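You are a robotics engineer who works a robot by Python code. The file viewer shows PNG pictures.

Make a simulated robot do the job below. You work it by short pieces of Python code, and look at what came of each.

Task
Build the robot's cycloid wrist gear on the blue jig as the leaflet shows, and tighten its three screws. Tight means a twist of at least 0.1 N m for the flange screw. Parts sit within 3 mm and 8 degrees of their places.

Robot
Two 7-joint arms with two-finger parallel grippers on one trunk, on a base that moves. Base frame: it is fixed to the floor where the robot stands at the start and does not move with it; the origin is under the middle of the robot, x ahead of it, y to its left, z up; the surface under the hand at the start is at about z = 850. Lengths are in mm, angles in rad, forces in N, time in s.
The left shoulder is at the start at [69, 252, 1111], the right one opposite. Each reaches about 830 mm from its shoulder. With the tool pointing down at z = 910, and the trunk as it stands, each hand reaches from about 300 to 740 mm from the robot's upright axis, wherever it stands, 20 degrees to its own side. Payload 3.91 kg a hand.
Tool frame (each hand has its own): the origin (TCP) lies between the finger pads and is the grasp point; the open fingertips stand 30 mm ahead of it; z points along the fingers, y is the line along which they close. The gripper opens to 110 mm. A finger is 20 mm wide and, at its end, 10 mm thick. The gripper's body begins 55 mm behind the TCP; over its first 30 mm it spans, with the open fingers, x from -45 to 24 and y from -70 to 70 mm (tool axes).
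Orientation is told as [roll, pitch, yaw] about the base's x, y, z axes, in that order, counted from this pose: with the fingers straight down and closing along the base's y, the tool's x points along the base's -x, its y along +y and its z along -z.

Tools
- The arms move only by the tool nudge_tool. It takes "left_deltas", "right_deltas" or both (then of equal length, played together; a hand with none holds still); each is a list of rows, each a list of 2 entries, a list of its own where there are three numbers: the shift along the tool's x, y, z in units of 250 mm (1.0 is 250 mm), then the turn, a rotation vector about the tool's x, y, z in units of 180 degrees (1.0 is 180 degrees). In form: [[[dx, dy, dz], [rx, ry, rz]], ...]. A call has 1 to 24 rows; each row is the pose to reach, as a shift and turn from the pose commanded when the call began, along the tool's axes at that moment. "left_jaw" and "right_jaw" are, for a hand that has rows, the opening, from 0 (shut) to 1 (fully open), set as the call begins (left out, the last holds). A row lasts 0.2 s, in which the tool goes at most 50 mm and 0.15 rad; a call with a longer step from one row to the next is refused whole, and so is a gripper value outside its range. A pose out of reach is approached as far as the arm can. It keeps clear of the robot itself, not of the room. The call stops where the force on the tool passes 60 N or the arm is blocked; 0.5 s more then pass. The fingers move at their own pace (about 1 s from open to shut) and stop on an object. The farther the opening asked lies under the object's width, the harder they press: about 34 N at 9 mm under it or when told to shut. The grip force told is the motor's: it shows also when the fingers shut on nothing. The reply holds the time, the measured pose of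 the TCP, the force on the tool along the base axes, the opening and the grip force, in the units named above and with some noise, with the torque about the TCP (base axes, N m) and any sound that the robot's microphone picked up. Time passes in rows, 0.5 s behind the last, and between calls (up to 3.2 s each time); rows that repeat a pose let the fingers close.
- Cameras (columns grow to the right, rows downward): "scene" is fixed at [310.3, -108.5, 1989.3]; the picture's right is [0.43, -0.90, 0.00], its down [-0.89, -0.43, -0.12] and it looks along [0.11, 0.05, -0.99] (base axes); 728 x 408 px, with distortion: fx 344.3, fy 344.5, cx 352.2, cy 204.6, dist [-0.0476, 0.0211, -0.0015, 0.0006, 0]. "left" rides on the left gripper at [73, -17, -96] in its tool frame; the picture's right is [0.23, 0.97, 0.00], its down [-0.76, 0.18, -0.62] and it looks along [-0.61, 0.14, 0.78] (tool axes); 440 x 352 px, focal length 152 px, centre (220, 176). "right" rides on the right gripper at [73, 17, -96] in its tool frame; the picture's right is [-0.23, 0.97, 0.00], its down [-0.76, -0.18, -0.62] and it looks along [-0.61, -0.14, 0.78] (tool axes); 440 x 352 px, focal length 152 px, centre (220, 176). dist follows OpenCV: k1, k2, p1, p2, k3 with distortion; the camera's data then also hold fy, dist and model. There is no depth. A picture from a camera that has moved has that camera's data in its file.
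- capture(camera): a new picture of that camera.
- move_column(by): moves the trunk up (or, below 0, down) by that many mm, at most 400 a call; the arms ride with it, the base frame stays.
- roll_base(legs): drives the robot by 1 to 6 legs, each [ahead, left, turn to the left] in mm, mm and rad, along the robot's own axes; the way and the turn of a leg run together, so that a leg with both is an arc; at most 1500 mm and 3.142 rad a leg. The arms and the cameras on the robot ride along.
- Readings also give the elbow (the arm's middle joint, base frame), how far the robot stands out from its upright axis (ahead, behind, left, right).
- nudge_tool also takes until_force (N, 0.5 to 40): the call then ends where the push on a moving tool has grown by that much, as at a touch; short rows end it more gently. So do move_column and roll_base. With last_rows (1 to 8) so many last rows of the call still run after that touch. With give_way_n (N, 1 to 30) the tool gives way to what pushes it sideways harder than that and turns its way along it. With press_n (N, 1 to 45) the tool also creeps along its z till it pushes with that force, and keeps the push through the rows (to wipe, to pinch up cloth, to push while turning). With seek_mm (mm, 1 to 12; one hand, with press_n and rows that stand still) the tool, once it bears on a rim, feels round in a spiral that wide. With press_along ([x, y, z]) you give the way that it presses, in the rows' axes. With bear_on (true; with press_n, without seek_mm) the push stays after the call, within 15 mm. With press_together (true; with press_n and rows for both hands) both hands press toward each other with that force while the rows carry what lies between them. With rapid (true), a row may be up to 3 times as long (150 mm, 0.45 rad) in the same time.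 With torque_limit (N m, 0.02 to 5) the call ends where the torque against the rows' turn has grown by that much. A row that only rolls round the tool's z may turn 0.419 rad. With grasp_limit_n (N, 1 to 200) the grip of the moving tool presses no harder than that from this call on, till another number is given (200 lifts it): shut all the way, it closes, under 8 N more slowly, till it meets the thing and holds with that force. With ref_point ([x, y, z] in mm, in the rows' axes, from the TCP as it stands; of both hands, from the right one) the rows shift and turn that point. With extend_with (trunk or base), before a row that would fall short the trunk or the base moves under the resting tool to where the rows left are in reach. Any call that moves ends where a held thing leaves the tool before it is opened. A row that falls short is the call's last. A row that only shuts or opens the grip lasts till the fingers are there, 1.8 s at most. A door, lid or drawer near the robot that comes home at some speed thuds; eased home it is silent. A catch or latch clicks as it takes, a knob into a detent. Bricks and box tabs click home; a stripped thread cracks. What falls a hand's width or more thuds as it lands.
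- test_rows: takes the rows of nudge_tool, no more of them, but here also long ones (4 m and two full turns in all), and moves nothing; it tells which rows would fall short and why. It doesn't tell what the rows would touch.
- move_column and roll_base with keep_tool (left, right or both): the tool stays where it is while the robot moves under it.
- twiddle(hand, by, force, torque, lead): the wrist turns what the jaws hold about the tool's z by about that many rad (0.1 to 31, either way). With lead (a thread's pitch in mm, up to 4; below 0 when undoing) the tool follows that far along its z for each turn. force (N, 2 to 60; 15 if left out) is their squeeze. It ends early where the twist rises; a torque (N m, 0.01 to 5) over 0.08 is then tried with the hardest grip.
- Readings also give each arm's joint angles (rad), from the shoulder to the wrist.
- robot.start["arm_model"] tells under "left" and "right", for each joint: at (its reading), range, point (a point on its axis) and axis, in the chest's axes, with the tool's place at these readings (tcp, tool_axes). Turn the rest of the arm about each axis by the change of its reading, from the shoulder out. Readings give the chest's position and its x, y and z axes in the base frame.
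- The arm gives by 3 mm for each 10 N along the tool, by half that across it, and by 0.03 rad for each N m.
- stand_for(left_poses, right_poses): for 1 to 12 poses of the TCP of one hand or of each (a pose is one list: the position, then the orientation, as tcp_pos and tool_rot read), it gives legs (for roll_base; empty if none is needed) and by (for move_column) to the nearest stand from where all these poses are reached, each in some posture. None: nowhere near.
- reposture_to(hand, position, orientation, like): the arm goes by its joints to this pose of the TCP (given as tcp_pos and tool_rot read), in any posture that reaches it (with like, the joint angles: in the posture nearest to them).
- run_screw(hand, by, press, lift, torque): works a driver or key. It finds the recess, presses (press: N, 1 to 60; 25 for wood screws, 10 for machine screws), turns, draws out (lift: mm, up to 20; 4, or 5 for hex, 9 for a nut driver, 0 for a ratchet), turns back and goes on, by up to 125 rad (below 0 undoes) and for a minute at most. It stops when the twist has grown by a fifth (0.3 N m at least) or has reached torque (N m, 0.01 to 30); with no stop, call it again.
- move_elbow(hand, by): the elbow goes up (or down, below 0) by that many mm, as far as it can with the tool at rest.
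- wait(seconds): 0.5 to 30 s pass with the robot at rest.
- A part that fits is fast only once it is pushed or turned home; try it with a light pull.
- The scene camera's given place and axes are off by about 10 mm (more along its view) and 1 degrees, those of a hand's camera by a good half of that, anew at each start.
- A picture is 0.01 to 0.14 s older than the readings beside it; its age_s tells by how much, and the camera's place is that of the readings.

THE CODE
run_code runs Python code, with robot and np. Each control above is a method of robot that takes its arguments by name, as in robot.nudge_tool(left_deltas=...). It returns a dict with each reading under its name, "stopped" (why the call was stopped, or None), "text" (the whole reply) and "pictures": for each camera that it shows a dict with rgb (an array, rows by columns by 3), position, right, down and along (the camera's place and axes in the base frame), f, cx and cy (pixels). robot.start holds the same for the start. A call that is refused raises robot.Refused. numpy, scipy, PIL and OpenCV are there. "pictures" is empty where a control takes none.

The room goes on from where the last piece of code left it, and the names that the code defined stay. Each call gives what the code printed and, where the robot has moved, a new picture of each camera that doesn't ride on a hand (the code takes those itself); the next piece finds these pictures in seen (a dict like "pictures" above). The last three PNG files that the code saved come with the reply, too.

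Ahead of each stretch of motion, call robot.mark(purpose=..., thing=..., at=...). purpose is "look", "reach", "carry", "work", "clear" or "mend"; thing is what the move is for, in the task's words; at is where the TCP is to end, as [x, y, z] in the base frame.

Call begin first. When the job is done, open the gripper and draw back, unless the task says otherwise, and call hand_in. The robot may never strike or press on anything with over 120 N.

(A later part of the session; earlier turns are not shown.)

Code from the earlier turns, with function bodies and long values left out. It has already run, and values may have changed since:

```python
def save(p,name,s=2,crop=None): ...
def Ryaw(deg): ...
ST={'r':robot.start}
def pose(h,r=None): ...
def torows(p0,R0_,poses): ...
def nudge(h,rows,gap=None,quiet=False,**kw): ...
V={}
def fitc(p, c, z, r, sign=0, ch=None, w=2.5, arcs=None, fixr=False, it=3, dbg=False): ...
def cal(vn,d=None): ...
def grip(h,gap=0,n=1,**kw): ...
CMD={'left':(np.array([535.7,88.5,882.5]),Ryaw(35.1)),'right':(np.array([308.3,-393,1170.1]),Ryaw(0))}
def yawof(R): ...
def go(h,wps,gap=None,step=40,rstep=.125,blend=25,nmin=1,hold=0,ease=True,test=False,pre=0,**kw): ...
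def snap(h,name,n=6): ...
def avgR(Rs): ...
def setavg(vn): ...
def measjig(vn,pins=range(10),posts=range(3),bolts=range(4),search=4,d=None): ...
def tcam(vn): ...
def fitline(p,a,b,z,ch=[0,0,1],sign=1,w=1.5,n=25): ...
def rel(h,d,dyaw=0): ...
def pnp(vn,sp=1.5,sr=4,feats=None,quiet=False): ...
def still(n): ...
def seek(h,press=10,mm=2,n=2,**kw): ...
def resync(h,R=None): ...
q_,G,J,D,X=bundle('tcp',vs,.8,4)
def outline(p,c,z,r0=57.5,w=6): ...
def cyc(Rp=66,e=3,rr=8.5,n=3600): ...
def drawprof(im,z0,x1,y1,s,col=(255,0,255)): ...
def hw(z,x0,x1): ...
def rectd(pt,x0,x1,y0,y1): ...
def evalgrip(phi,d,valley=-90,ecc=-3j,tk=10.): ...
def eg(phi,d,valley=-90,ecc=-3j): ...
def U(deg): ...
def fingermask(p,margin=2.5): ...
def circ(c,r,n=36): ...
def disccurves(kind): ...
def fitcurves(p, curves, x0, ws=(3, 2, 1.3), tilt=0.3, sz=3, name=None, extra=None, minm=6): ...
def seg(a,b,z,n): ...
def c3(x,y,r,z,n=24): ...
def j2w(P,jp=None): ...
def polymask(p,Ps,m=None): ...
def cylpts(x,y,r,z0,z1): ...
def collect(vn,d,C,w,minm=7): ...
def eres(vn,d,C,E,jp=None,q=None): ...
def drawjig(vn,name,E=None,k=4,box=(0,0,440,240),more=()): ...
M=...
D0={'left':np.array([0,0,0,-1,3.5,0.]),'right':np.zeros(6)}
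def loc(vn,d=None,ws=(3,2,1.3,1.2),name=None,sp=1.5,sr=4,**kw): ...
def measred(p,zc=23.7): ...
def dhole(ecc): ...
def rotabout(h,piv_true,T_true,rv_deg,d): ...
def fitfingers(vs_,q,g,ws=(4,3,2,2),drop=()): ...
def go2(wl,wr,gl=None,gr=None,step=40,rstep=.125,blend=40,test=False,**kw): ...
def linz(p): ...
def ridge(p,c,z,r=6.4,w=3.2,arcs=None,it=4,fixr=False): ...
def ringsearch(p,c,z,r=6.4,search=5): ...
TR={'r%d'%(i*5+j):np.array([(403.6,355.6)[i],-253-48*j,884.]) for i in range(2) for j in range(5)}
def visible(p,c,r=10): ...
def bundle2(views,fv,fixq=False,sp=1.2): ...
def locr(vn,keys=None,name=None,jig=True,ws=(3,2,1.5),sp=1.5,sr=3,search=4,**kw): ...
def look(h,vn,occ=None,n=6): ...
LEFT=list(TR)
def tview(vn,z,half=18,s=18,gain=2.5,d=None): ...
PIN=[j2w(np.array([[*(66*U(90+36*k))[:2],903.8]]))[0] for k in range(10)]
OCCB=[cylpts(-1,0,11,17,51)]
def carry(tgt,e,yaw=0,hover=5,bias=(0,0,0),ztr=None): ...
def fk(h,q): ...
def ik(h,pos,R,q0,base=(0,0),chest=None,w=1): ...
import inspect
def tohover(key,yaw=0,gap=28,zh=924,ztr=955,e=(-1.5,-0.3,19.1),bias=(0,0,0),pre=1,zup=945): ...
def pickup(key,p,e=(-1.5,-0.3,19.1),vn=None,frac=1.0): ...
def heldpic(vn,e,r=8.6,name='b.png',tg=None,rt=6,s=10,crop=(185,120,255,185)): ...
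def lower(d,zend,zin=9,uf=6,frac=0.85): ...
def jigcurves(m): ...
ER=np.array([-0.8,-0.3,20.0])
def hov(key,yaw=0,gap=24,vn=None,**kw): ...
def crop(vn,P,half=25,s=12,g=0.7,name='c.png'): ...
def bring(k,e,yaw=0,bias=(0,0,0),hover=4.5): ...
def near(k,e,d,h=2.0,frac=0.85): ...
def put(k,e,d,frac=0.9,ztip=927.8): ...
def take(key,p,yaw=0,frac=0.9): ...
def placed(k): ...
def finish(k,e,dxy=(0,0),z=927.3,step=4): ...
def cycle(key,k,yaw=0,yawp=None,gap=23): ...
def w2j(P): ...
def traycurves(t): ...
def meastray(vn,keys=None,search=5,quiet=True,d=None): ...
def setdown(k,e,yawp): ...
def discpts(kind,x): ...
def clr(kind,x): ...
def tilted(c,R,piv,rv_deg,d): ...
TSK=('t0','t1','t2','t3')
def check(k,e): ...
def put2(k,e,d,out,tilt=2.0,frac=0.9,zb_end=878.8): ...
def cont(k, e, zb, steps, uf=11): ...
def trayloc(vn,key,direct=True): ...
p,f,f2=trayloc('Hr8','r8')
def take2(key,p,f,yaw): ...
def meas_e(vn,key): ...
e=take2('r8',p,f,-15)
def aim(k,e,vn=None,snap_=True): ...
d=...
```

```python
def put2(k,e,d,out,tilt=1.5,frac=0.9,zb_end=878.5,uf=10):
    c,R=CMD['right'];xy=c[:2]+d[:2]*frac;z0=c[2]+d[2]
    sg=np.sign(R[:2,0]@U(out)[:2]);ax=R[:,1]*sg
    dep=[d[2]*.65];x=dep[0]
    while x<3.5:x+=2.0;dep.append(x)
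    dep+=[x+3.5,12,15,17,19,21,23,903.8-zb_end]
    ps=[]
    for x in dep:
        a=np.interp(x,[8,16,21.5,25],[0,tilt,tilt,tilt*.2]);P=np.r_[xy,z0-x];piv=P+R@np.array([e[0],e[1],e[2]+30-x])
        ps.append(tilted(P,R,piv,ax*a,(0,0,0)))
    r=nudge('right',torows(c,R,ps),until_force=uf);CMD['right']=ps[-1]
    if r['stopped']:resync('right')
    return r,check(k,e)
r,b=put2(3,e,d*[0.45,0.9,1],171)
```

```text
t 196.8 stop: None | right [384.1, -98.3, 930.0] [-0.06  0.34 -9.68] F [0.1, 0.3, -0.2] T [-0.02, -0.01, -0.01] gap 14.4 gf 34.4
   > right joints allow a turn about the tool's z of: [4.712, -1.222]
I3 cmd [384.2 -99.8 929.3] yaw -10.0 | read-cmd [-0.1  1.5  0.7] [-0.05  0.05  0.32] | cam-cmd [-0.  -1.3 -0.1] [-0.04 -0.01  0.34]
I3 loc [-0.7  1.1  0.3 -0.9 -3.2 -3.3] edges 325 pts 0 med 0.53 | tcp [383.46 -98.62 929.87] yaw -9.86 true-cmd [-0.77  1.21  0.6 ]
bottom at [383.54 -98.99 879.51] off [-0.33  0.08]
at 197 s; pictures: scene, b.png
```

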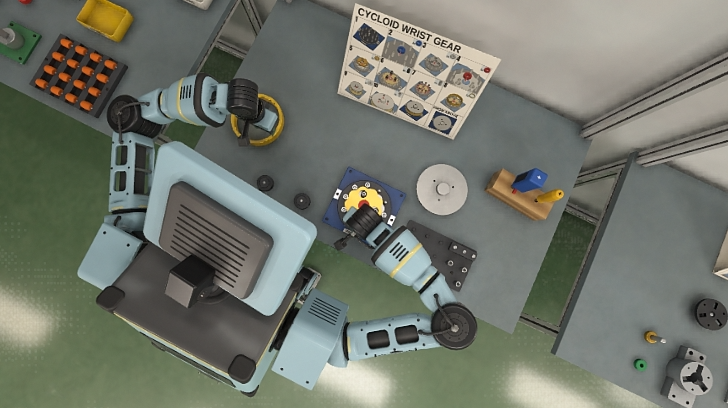

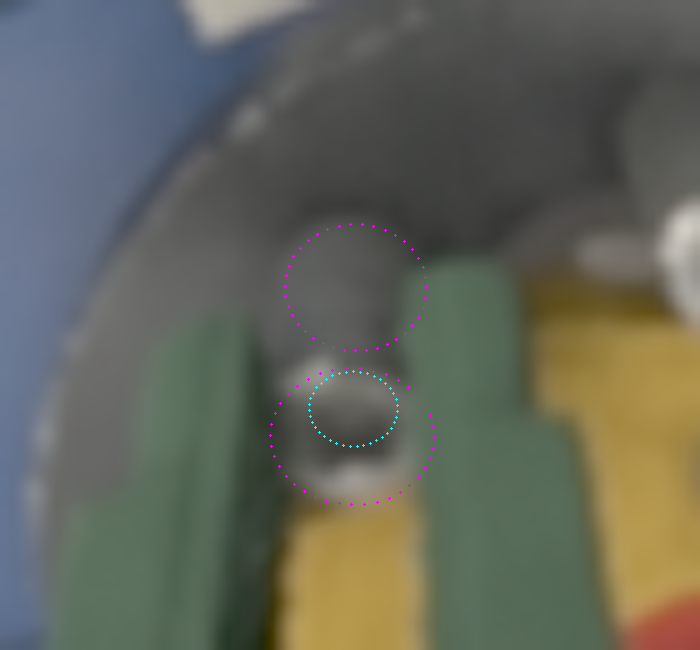

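```python
placed(3)
def hov2(key,yaw,gap=23,**kw):
    robot.mark(purpose='reach',thing='roller',at=[float(TR[key][0]),float(TR[key][1]),905.5])
    r=tohover(key,yaw=yaw,gap=gap,e=ER,zup=948,ztr=956,**kw)
    vn='H'+key;look('right',vn);p,f,f2=trayloc(vn,key);save(V[vn],'d.png',3)
    assert np.linalg.norm(f['c']-TR[key])<2.5 and f['res']<.5
    return p,f
p,f=hov2('r3',-15)
e=take2('r3',p,f,-15)
```

```text
t 199.7 stop: None | right [403.0, -395.4, 922.1] [ -0.11  -0.29 -14.84] F [0.5, -0.8, 0.1] T [0.01, -0.02, 0.01] gap 23.5 gf 0.1
   > right joints allow a turn about the tool's z of: [5.585, -0.349]
Hr3 cmd [ 402.7 -396.3  924. ] yaw -15.0 | read-cmd [ 0.3  0.9 -1.9] [-0.18 -0.25  0.16] | cam-cmd [ 2.4 -1.7 -1.3] [-0.   -0.19  0.29]
Hr3 loc [-0.8  1.   1.5  0.   0.  -0.4] edges 102 pts 1 med 0.22 | tcp [ 403.23 -395.69  923.9 ] yaw -14.80 true-cmd [ 0.53  0.61 -0.1 ]
 ring [-0.66 -0.52 -0.01] 0.18 48 | bore (array([-0.81, -0.7 , -0.01]), np.float64(4.97), np.float64(0.18))
t 200.5 stop: None | right [402.2, -396.4, 906.7] [  0.     0.52 -14.84] F [-0.9, 0.1, -0.9] T [0.03, -0.01, 0.02] gap 23.5 gf 0.0
   > right joints allow a turn about the tool's z of: [5.585, -0.349]
t 201.0 stop: None | right [402.2, -396.3, 906.7] [  0.     0.52 -14.84] F [0.6, 0.6, 0.1] T [-0.01, 0.03, -0.04] gap 14.3 gf 33.4
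   > right joints allow a turn about the tool's z of: [5.585, -0.349]
Gr3 cmd [ 402.8 -396.2  905.4] yaw -15.0 | read-cmd [-0.6 -0.1  1.3] [0.13 0.5  0.16] | cam-cmd [-0.  -1.7  1.4] [0.2  0.39 0.37]
Gr3 loc [-0.6  0.5  0.9 -0.  -0.3 -1.6] edges 103 pts 1 med 0.24 | tcp [ 401.9  -396.6   907.67] yaw -14.82 true-cmd [-0.92 -0.42  2.26]
e by tray [-1.67  0.18 22.25]
e direct [-0.8   0.35 21.42] 0.18 41
at 201 s; pictures: scene, d.png, c.png
```

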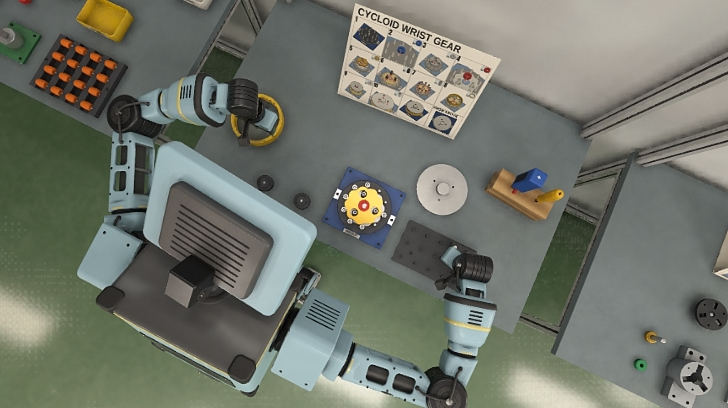

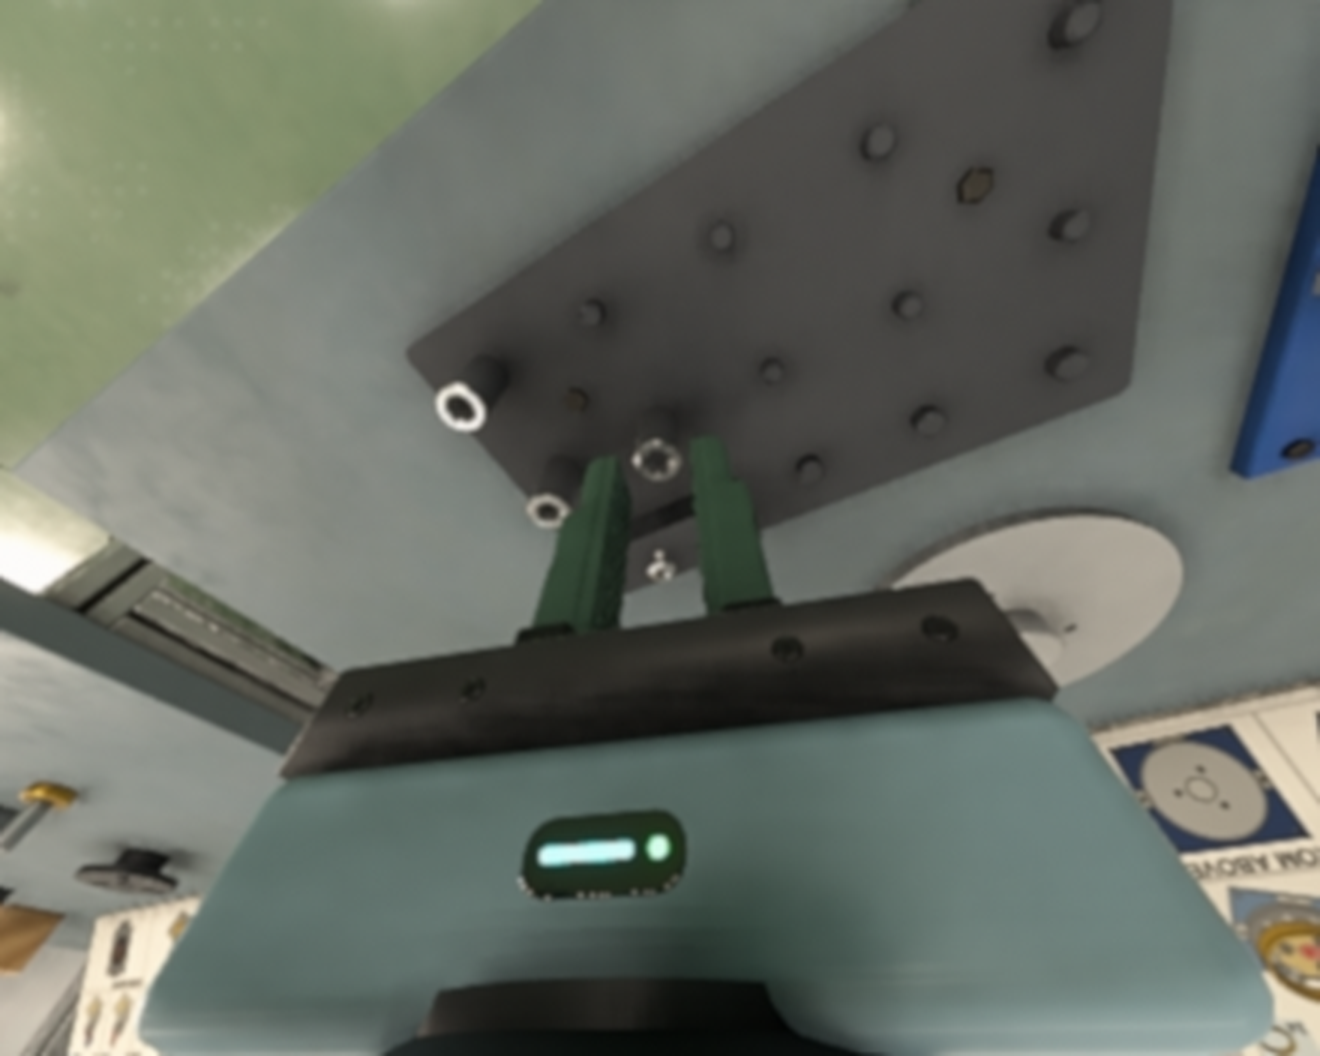

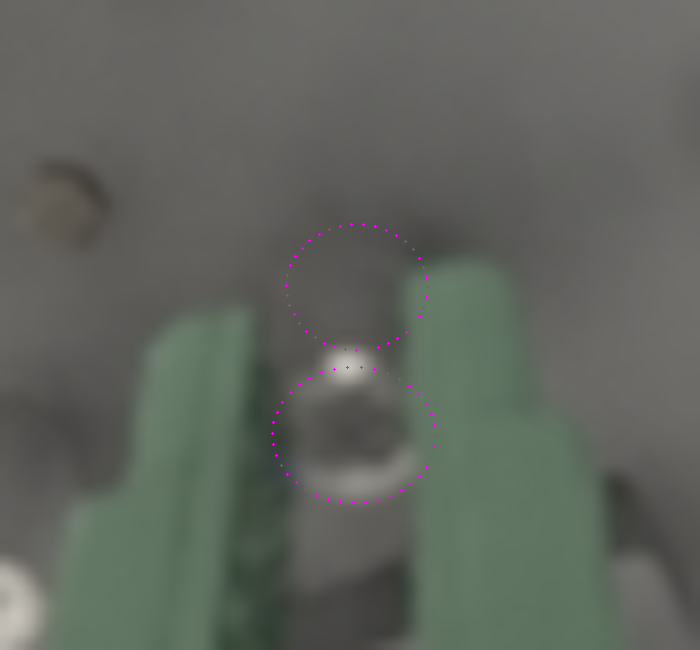

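```python
e[0]=-1.2
d=bring(4,e,yaw=15,hover=7.5)
assert np.linalg.norm(d[:2])<5.5 and d[2]<-.3
if np.linalg.norm(d[:2])>1.8 or d[2]<-8.5: d=near(4,e,d,h=min(2.5,-d[2]),frac=0.8)
r,b=put2(4,e,d+[-.3,-.1,0],209)
```

```text
t 203.5 stop: None | right [404.3, -132.8, 966.1] [ 0.23  0.46 14.78] F [0.5, -0.5, -1.0] T [0.0, 0.02, 0.03] gap 14.2 gf 34.0
   > right joints allow a turn about the tool's z of: [5.585, -0.698]
P4 cmd [ 406.6 -132.1  962.7] yaw 15.0 | read-cmd [-2.3 -0.7  3.4] [ 0.1   0.5  -0.22] | cam-cmd [-0.2 -2.1  2.8] [ 0.23  0.47 -0.14]
P4 loc [-0.2  0.8 -1.4  0.  -0.8 -0. ] edges 428 pts 0 med 0.56 | tcp [ 405.14 -132.67  964.42] yaw 14.82 true-cmd [-1.44 -0.55  1.69]
bottom to go [ 1.83  0.4  -9.19] tilt [-0.44  0.17]
t 204.2 stop: None | right [406.2, -130.9, 958.2] [ 0.17  0.46 14.67] F [-0.8, 0.4, 0.3] T [-0.03, -0.02, -0.01] gap 14.2 gf 34.2
   > right joints allow a turn about the tool's z of: [5.585, -0.698]
N4 cmd [ 408.  -131.8  956. ] yaw 15.0 | read-cmd [-1.8  0.9  2.2] [ 0.05  0.49 -0.33] | cam-cmd [-0.9 -2.9  1.8] [ 0.15  0.45 -0.16]
N4 loc [-0.2  0.2 -0.3  2.2 -3.7 -0.2] edges 417 pts 0 med 0.52 | tcp [ 406.52 -132.55  957.71] yaw 14.74 true-cmd [-1.52 -0.76  1.67]
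bottom to go [ 0.29  0.24 -2.48] tilt [-0.25  0.22]
t 207.0 stop: None | right [406.8, -131.0, 930.6] [ 0.29  0.69 15.18] F [-3.5, 0.6, 1.1] T [0.03, 0.11, -0.01] gap 14.2 gf 34.3
   > right joints allow a turn about the tool's z of: [5.236, -0.698]
I4 cmd [ 408.2 -131.6  928.3] yaw 15.0 | read-cmd [-1.4  0.6  2.3] [0.18 0.45 0.18] | cam-cmd [-0.3 -2.1  2.3] [0.3  0.44 0.17]
I4 loc [-0.5 -0.3 -0.4  3.4 -1.6 -1.5] edges 342 pts 0 med 0.58 | tcp [ 406.84 -132.69  930.19] yaw 15.09 true-cmd [-1.32 -1.05  1.92]
bottom at [ 407.5  -132.35  878.76] off [-0.31 -0.25]
at 207 s; pictures: scene, a.png, b.png
```

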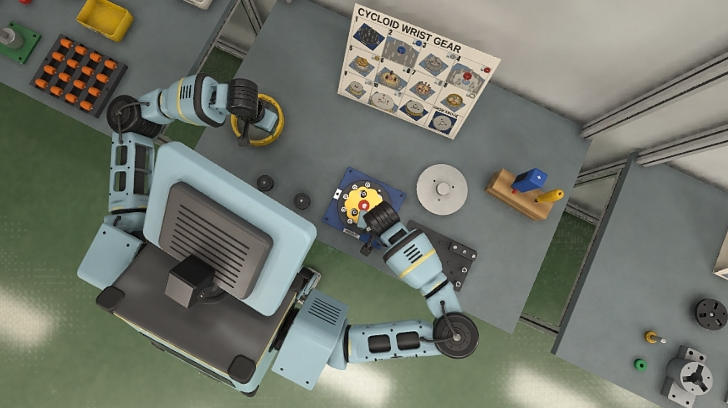

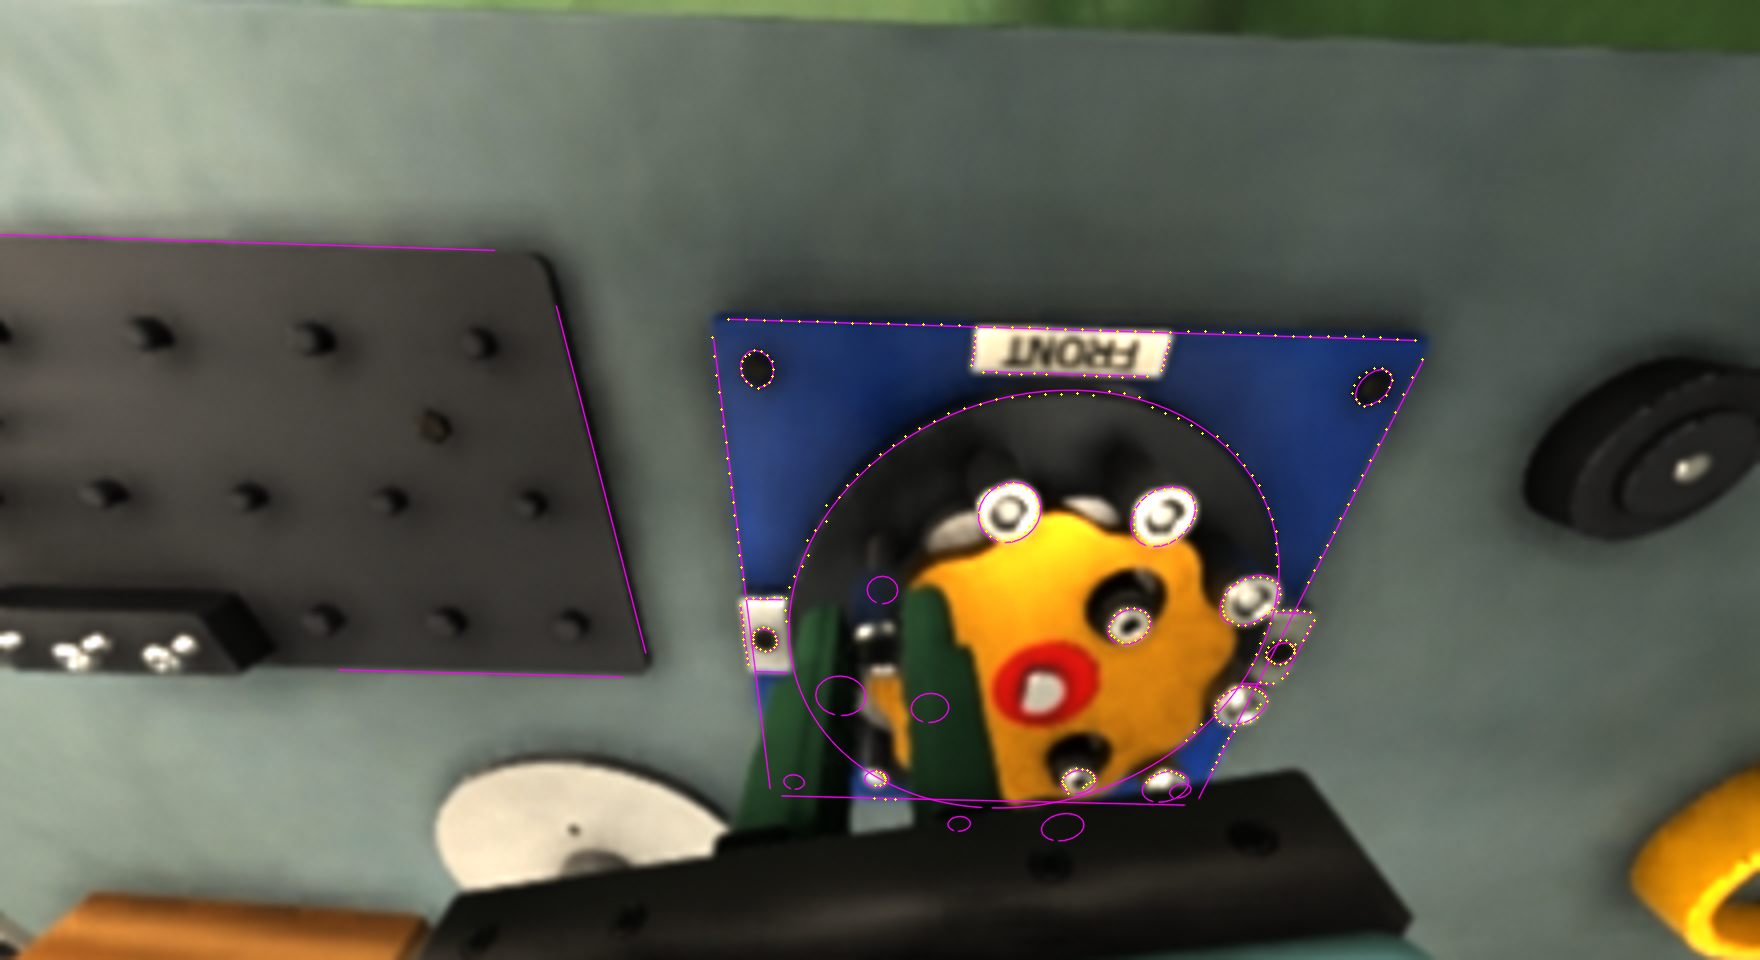

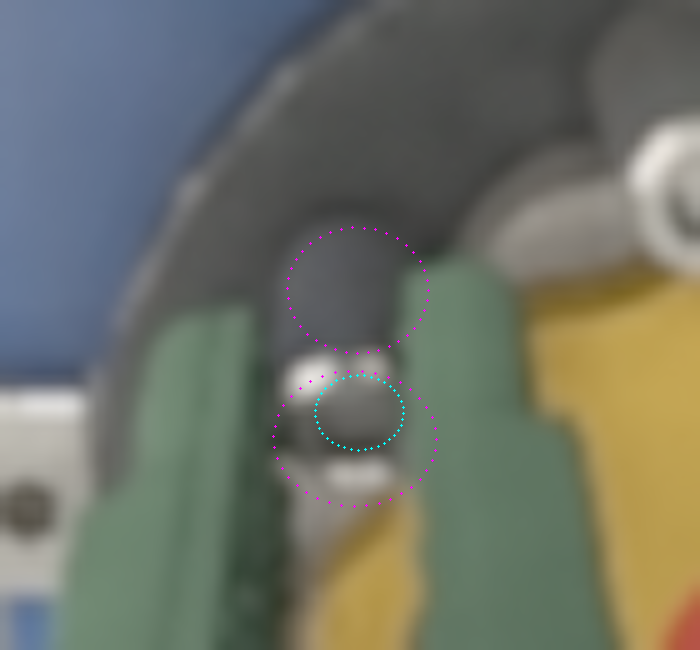

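```python
placed(4)
print(go('right',[((407,-132,950),None),((355,-445,950),-25),((355,-445,905),-25),((403,-445,905),-25),((509,-99,970),-20),((509,-99,928),-20)],step=100,rstep=.5,test=True))
p,f=hov2('r9',-25)
e=take2('r9',p,f,-25)
e[0]-=0.35
d=bring(7,e,yaw=-20,hover=7.5)
```

```text
every row is in reach
t 209.9 stop: None | right [354.3, -446.0, 927.4] [ -0.29   0.34 -24.81] F [0.4, -0.8, -0.1] T [-0.01, 0.02, 0.01] gap 23.5 gf 0.0
   > right joints allow a turn about the tool's z of: [5.585, -0.349]
Hr9 cmd [ 354.7 -444.3  924. ] yaw -25.0 | read-cmd [-0.4 -1.7  3.4] [-0.12  0.43  0.19] | cam-cmd [ 0.7 -4.7  2.7] [-0.06  0.22  0.35]
Hr9 loc [ 0.9  0.6  0.5  0.3 -0.1 -1.7] edges 39 pts 0 med 0.19 | tcp [ 355.78 -446.88  927.52] yaw -24.83 true-cmd [ 1.12 -2.58  3.52]
 ring [ 0.29 -1.12 -0.01] 0.22 48 | bore (array([ 0.25, -1.08, -0.01]), np.float64(4.71), np.float64(0.19))
t 211.0 stop: None | right [353.0, -444.6, 904.3] [  0.06  -0.06 -25.32] F [0.4, 0.5, 0.5] T [0.0, -0.03, 0.01] gap 23.5 gf 0.1
   > right joints allow a turn about the tool's z of: [5.585, -0.349]
t 211.6 stop: None | right [352.9, -444.6, 904.2] [  0.06  -0.06 -25.32] F [1.0, 0.8, 0.0] T [0.04, 0.0, 0.02] gap 14.6 gf 34.4
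   > right joints allow a turn about the tool's z of: [5.585, -0.349]
Gr9 cmd [ 354.7 -444.5  905.4] yaw -25.0 | read-cmd [-1.8 -0.1 -1.2] [ 0.03 -0.08 -0.32] | cam-cmd [-1.7 -2.2 -2. ] [ 0.15 -0.09 -0.17]
Gr9 loc [ 0.5 -0.   0.7  0.1 -0.1 -0.5] edges 22 pts 0 med 0.14 | tcp [ 353.44 -445.64  904.46] yaw -25.28 true-cmd [-1.3  -1.19 -0.95]
e by tray [-1.32  1.39 19.06]
e direct [-0.94 -0.92 18.58] 0.23 39
t 214.6 stop: None | right [507.5, -95.5, 957.7] [  0.11   0.11 -20.23] F [0.2, 1.5, -1.1] T [-0.01, 0.0, -0.04] gap 14.6 gf 33.8
   > right joints allow a turn about the tool's z of: [4.887, -1.047]
P7 cmd [508.3 -98.5 959.9] yaw -20.0 | read-cmd [-0.8  3.  -2.2] [ 0.15  0.07 -0.23] | cam-cmd [ 0.6  0.2 -3.6] [ 0.14 -0.01 -0.24]
P7 loc [-0.3  1.8  0.4 -2.4 -5.1 -1.3] edges 441 pts 0 med 0.88 | tcp [507.9  -95.14 957.43] yaw -20.31 true-cmd [-0.39  3.32 -2.45]
bottom to go [ 0.17 -3.32 -5.06] tilt [0.26 0.01]
at 215 s; pictures: scene, c.png, a.png, b.png
```

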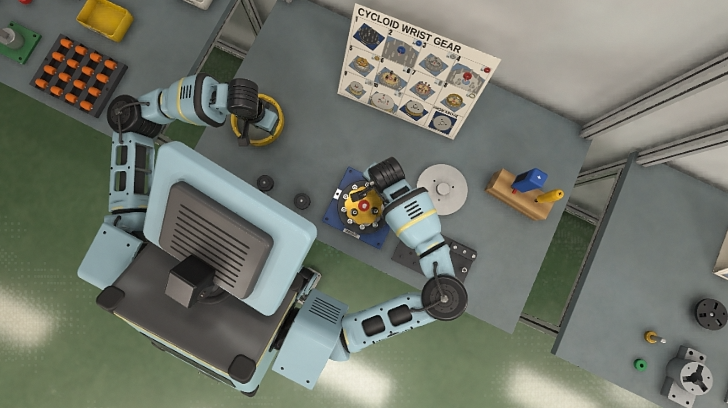

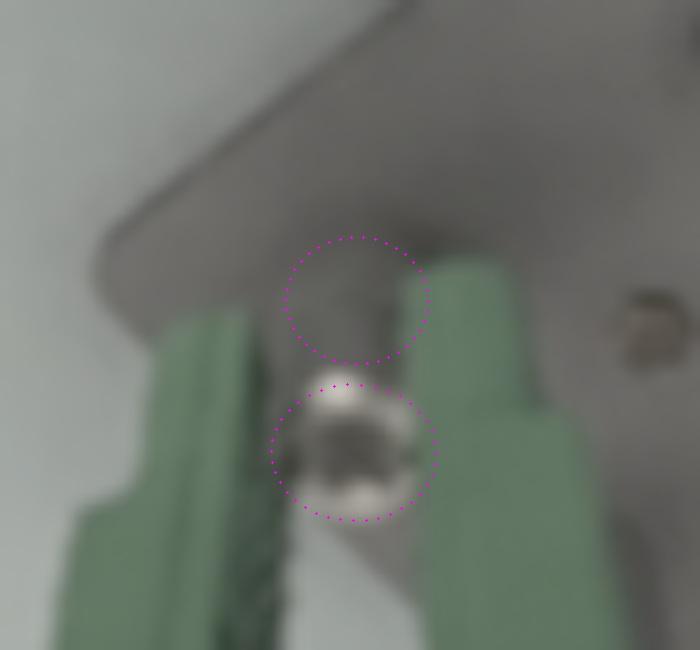

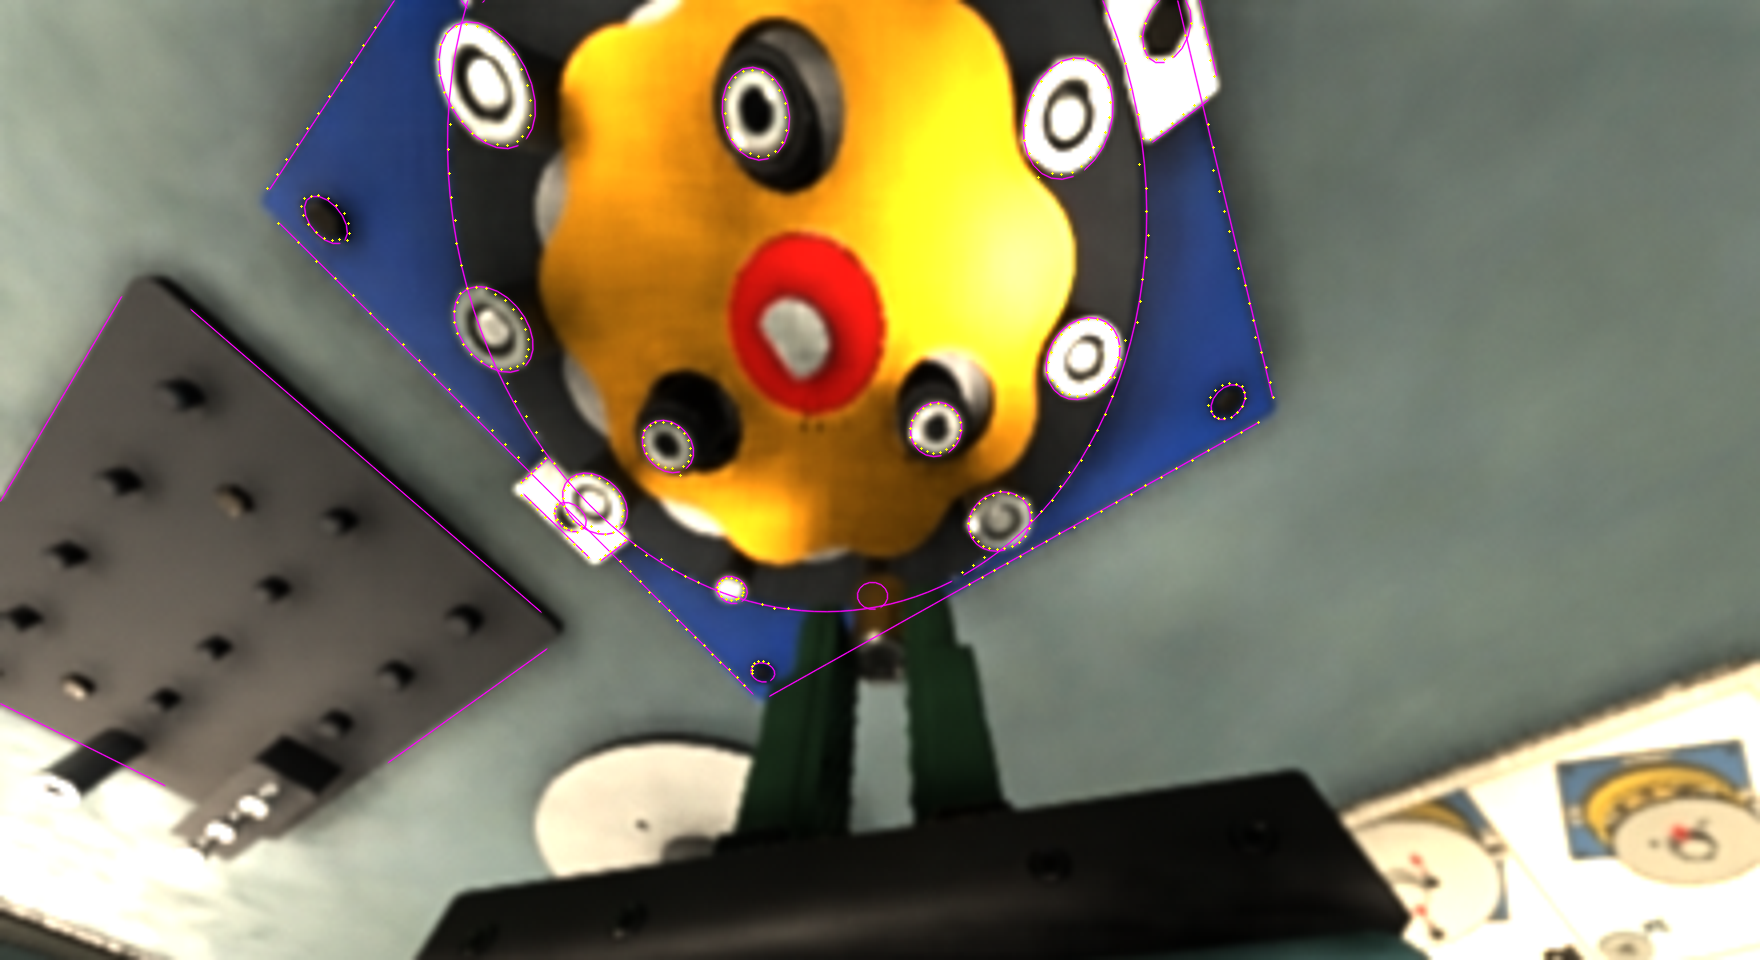

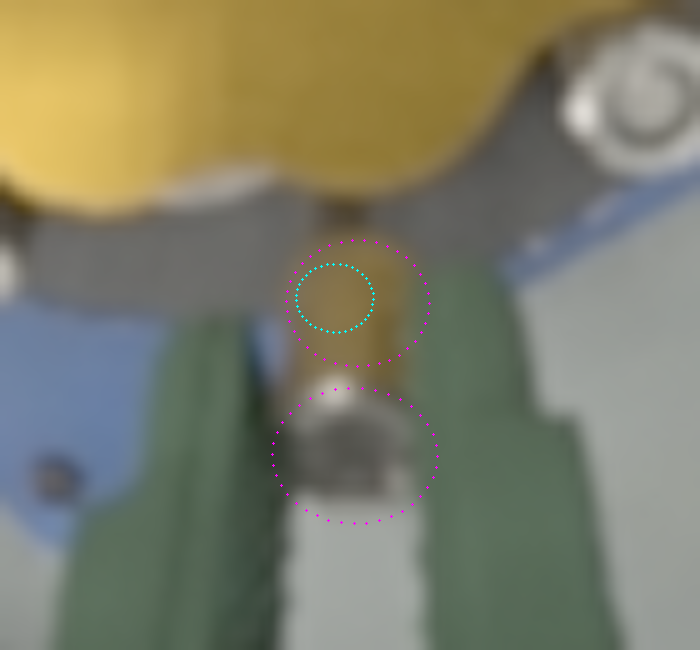

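```python
d=near(7,e,d,h=2.5,frac=0.8)
assert np.linalg.norm(d[:2])<1.8
r,b=put2(7,e,d,-18,tilt=0,zb_end=880,uf=8)
```

```text
t 215.2 stop: None | right [508.2, -99.8, 957.3] [  0.11   0.11 -20.23] F [0.5, -0.2, -0.2] T [0.0, -0.05, 0.01] gap 14.6 gf 34.1
   > right joints allow a turn about the tool's z of: [4.887, -1.047]
N7 cmd [ 508.4 -101.1  957.3] yaw -20.0 | read-cmd [-0.2  1.3 -0. ] [ 0.15  0.07 -0.23] | cam-cmd [ 1.1 -1.8 -0.7] [ 0.23 -0.05 -0.3 ]
N7 loc [-0.5  2.5 -0.9 -2.2 -2.1 -1.6] edges 434 pts 0 med 0.82 | tcp [508.39 -98.86 956.  ] yaw -20.35 true-cmd [-0.04  2.26 -1.32]
bottom to go [-0.19  0.35 -3.62] tilt [0.11 0.06]
t 218.1 stop: None | right [508.5, -97.4, 929.9] [  0.17   0.   -20.23] F [-1.2, 1.8, 1.7] T [0.0, -0.03, 0.0] gap 14.5 gf 34.3
   > right joints allow a turn about the tool's z of: [4.887, -1.047]
I7 cmd [ 508.3 -100.8  929.9] yaw -20.0 | read-cmd [0.2 3.4 0. ] [ 0.16 -0.06 -0.23] | cam-cmd [0.9 0.4 0. ] [ 0.2  -0.05 -0.23]
I7 loc [-0.7  0.2 -0.2 -0.  -2.7 -2.6] edges 390 pts 0 med 0.86 | tcp [508.19 -98.63 929.67] yaw -20.38 true-cmd [-0.07  2.16 -0.23]
bottom at [509.47 -99.21 881.1 ] off [ 0.07 -0.03]
at 218 s; pictures: scene, a.png, b.png
```

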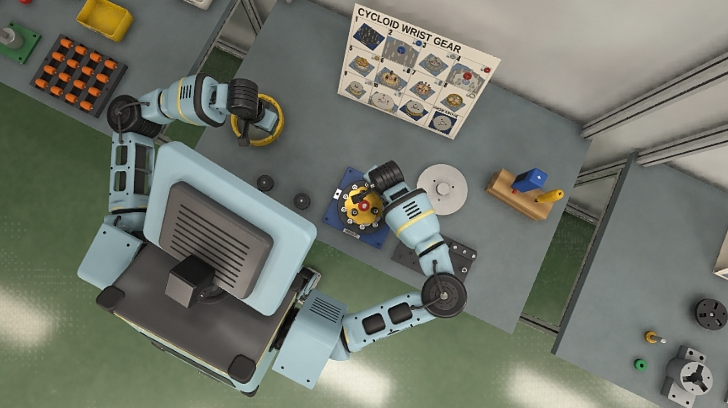

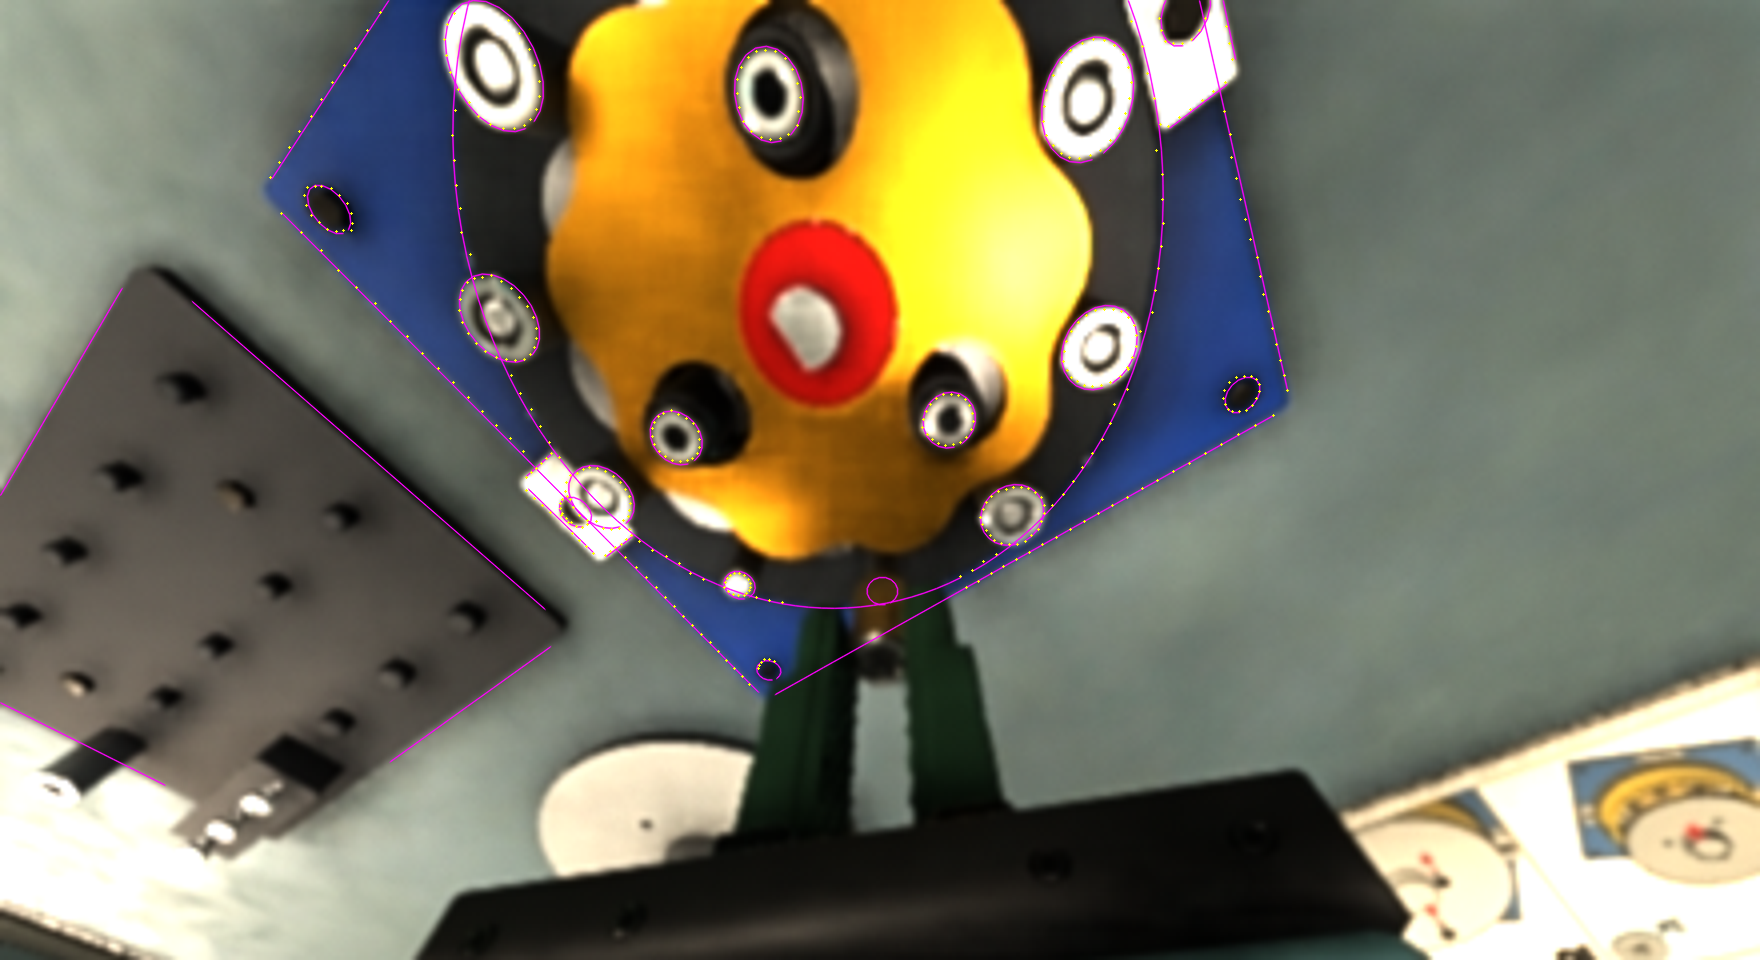

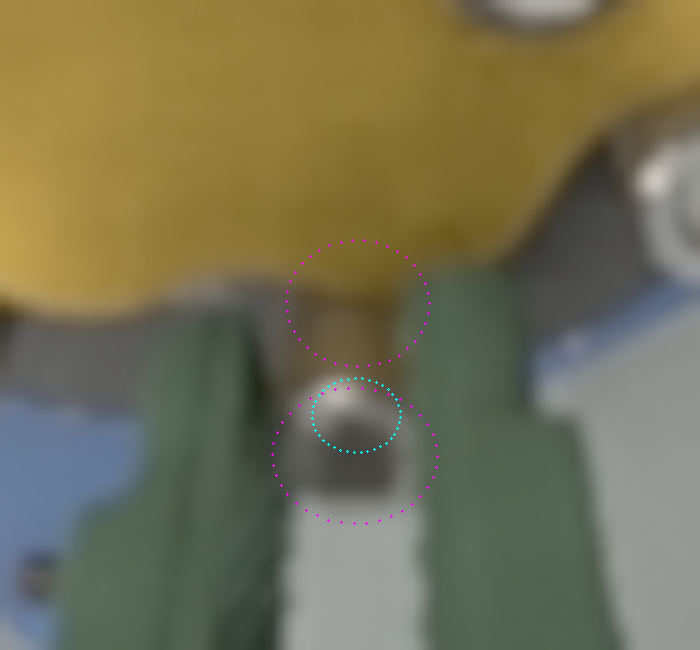

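```python
placed(7)
p,f=hov2('r4',-25)
e=take2('r4',p,f,-25)
e[0]-=0.35
d=bring(6,e,yaw=-25,hover=7.5)
assert np.linalg.norm(d[:2])<5.5 and d[2]<-.3
if np.linalg.norm(d[:2])>1.8 or d[2]<-8.5: d=near(6,e,d,h=min(2.5,-d[2]),frac=0.8)
```

```text
t 221.4 stop: None | right [398.0, -443.8, 922.8] [  0.34   0.06 -24.98] F [0.2, 0.2, 0.8] T [-0.04, 0.0, 0.02] gap 23.3 gf 0.0
   > right joints allow a turn about the tool's z of: [5.585, -0.349]
Hr4 cmd [ 402.7 -444.6  924. ] yaw -25.0 | read-cmd [-4.7  0.8 -1.2] [ 0.34 -0.09  0.02] | cam-cmd [-3.5 -1.6 -1.8] [0.4  0.   0.17]
Hr4 loc [ 0.5  0.6  0.8  0.2 -0.1 -0.6] edges 64 pts 0 med 0.13 | tcp [ 399.08 -444.42  923.33] yaw -24.94 true-cmd [-3.67  0.17 -0.67]
 ring [-0.27 -0.72 -0.01] 0.17 48 | bore (array([-0.28, -0.66, -0.01]), np.float64(4.74), np.float64(0.12))
t 222.2 stop: None | right [404.6, -444.0, 903.5] [ -0.17  -0.23 -24.92] F [0.1, 0.3, -0.2] T [0.01, -0.03, 0.0] gap 23.3 gf 0.1
   > right joints allow a turn about the tool's z of: [5.585, -0.349]
t 222.8 stop: None | right [403.6, -444.2, 904.1] [ -0.11  -0.23 -25.5 ] F [-0.3, -0.4, -0.3] T [0.03, 0.02, 0.04] gap 14.6 gf 34.5
   > right joints allow a turn about the tool's z of: [5.585, -0.349]
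Gr4 cmd [ 402.4 -444.5  905.4] yaw -25.0 | read-cmd [ 1.2  0.3 -1.3] [-0.2  -0.16 -0.5 ] | cam-cmd [ 3.2 -2.  -1.2] [-0.05 -0.32 -0.41]
Gr4 loc [-0.9  0.7 -0.2  0.1  0.  -0.5] edges 54 pts 0 med 0.16 | tcp [ 403.65 -444.68  903.94] yaw -25.49 true-cmd [ 1.24 -0.18 -1.47]
e by tray [ 0.14 -0.6  18.53]
e direct [ 0.67 -0.79 18.26] 0.35 41
t 225.4 stop: None | right [489.0, -131.8, 957.7] [ -0.23  -0.23 -25.5 ] F [1.1, 0.0, -0.2] T [-0.01, 0.01, 0.03] gap 14.6 gf 34.5
   > right joints allow a turn about the tool's z of: [4.887, -1.222]
P6 cmd [ 485.8 -132.   959.6] yaw -25.0 | read-cmd [ 3.2  0.2 -1.9] [-0.31 -0.11 -0.5 ] | cam-cmd [ 5.1 -1.8 -1.4] [-0.21 -0.17 -0.48]
P6 loc [ 0.1  0.6 -1.9 -0.1 -0.2  0.3] edges 414 pts 0 med 0.67 | tcp [ 490.03 -132.16  956.01] yaw -25.47 true-cmd [ 4.21 -0.14 -3.55]
bottom to go [-4.34  0.35 -3.95] tilt [ 0.15 -0.26]
t 226.2 stop: None | right [484.9, -132.7, 955.9] [ -0.11  -0.23 -25.5 ] F [-0.4, -0.4, -0.4] T [0.02, -0.02, 0.02] gap 14.6 gf 34.0
   > right joints allow a turn about the tool's z of: [4.887, -1.222]
N6 cmd [ 482.3 -131.7  958.1] yaw -25.0 | read-cmd [ 2.6 -1.  -2.2] [-0.2  -0.16 -0.5 ] | cam-cmd [ 4.4 -3.1 -1.4] [-0.16 -0.24 -0.34]
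N6 loc [ 0.2  1.6 -0.6 -0.  -0.6 -1. ] edges 426 pts 0 med 0.69 | tcp [ 486.08 -132.21  955.71] yaw -25.47 true-cmd [ 3.74 -0.47 -2.41]
bottom to go [-0.46  0.34 -3.65] tilt [ 0.23 -0.18]
at 226 s; pictures: scene, c.png, a.png, b.png
```

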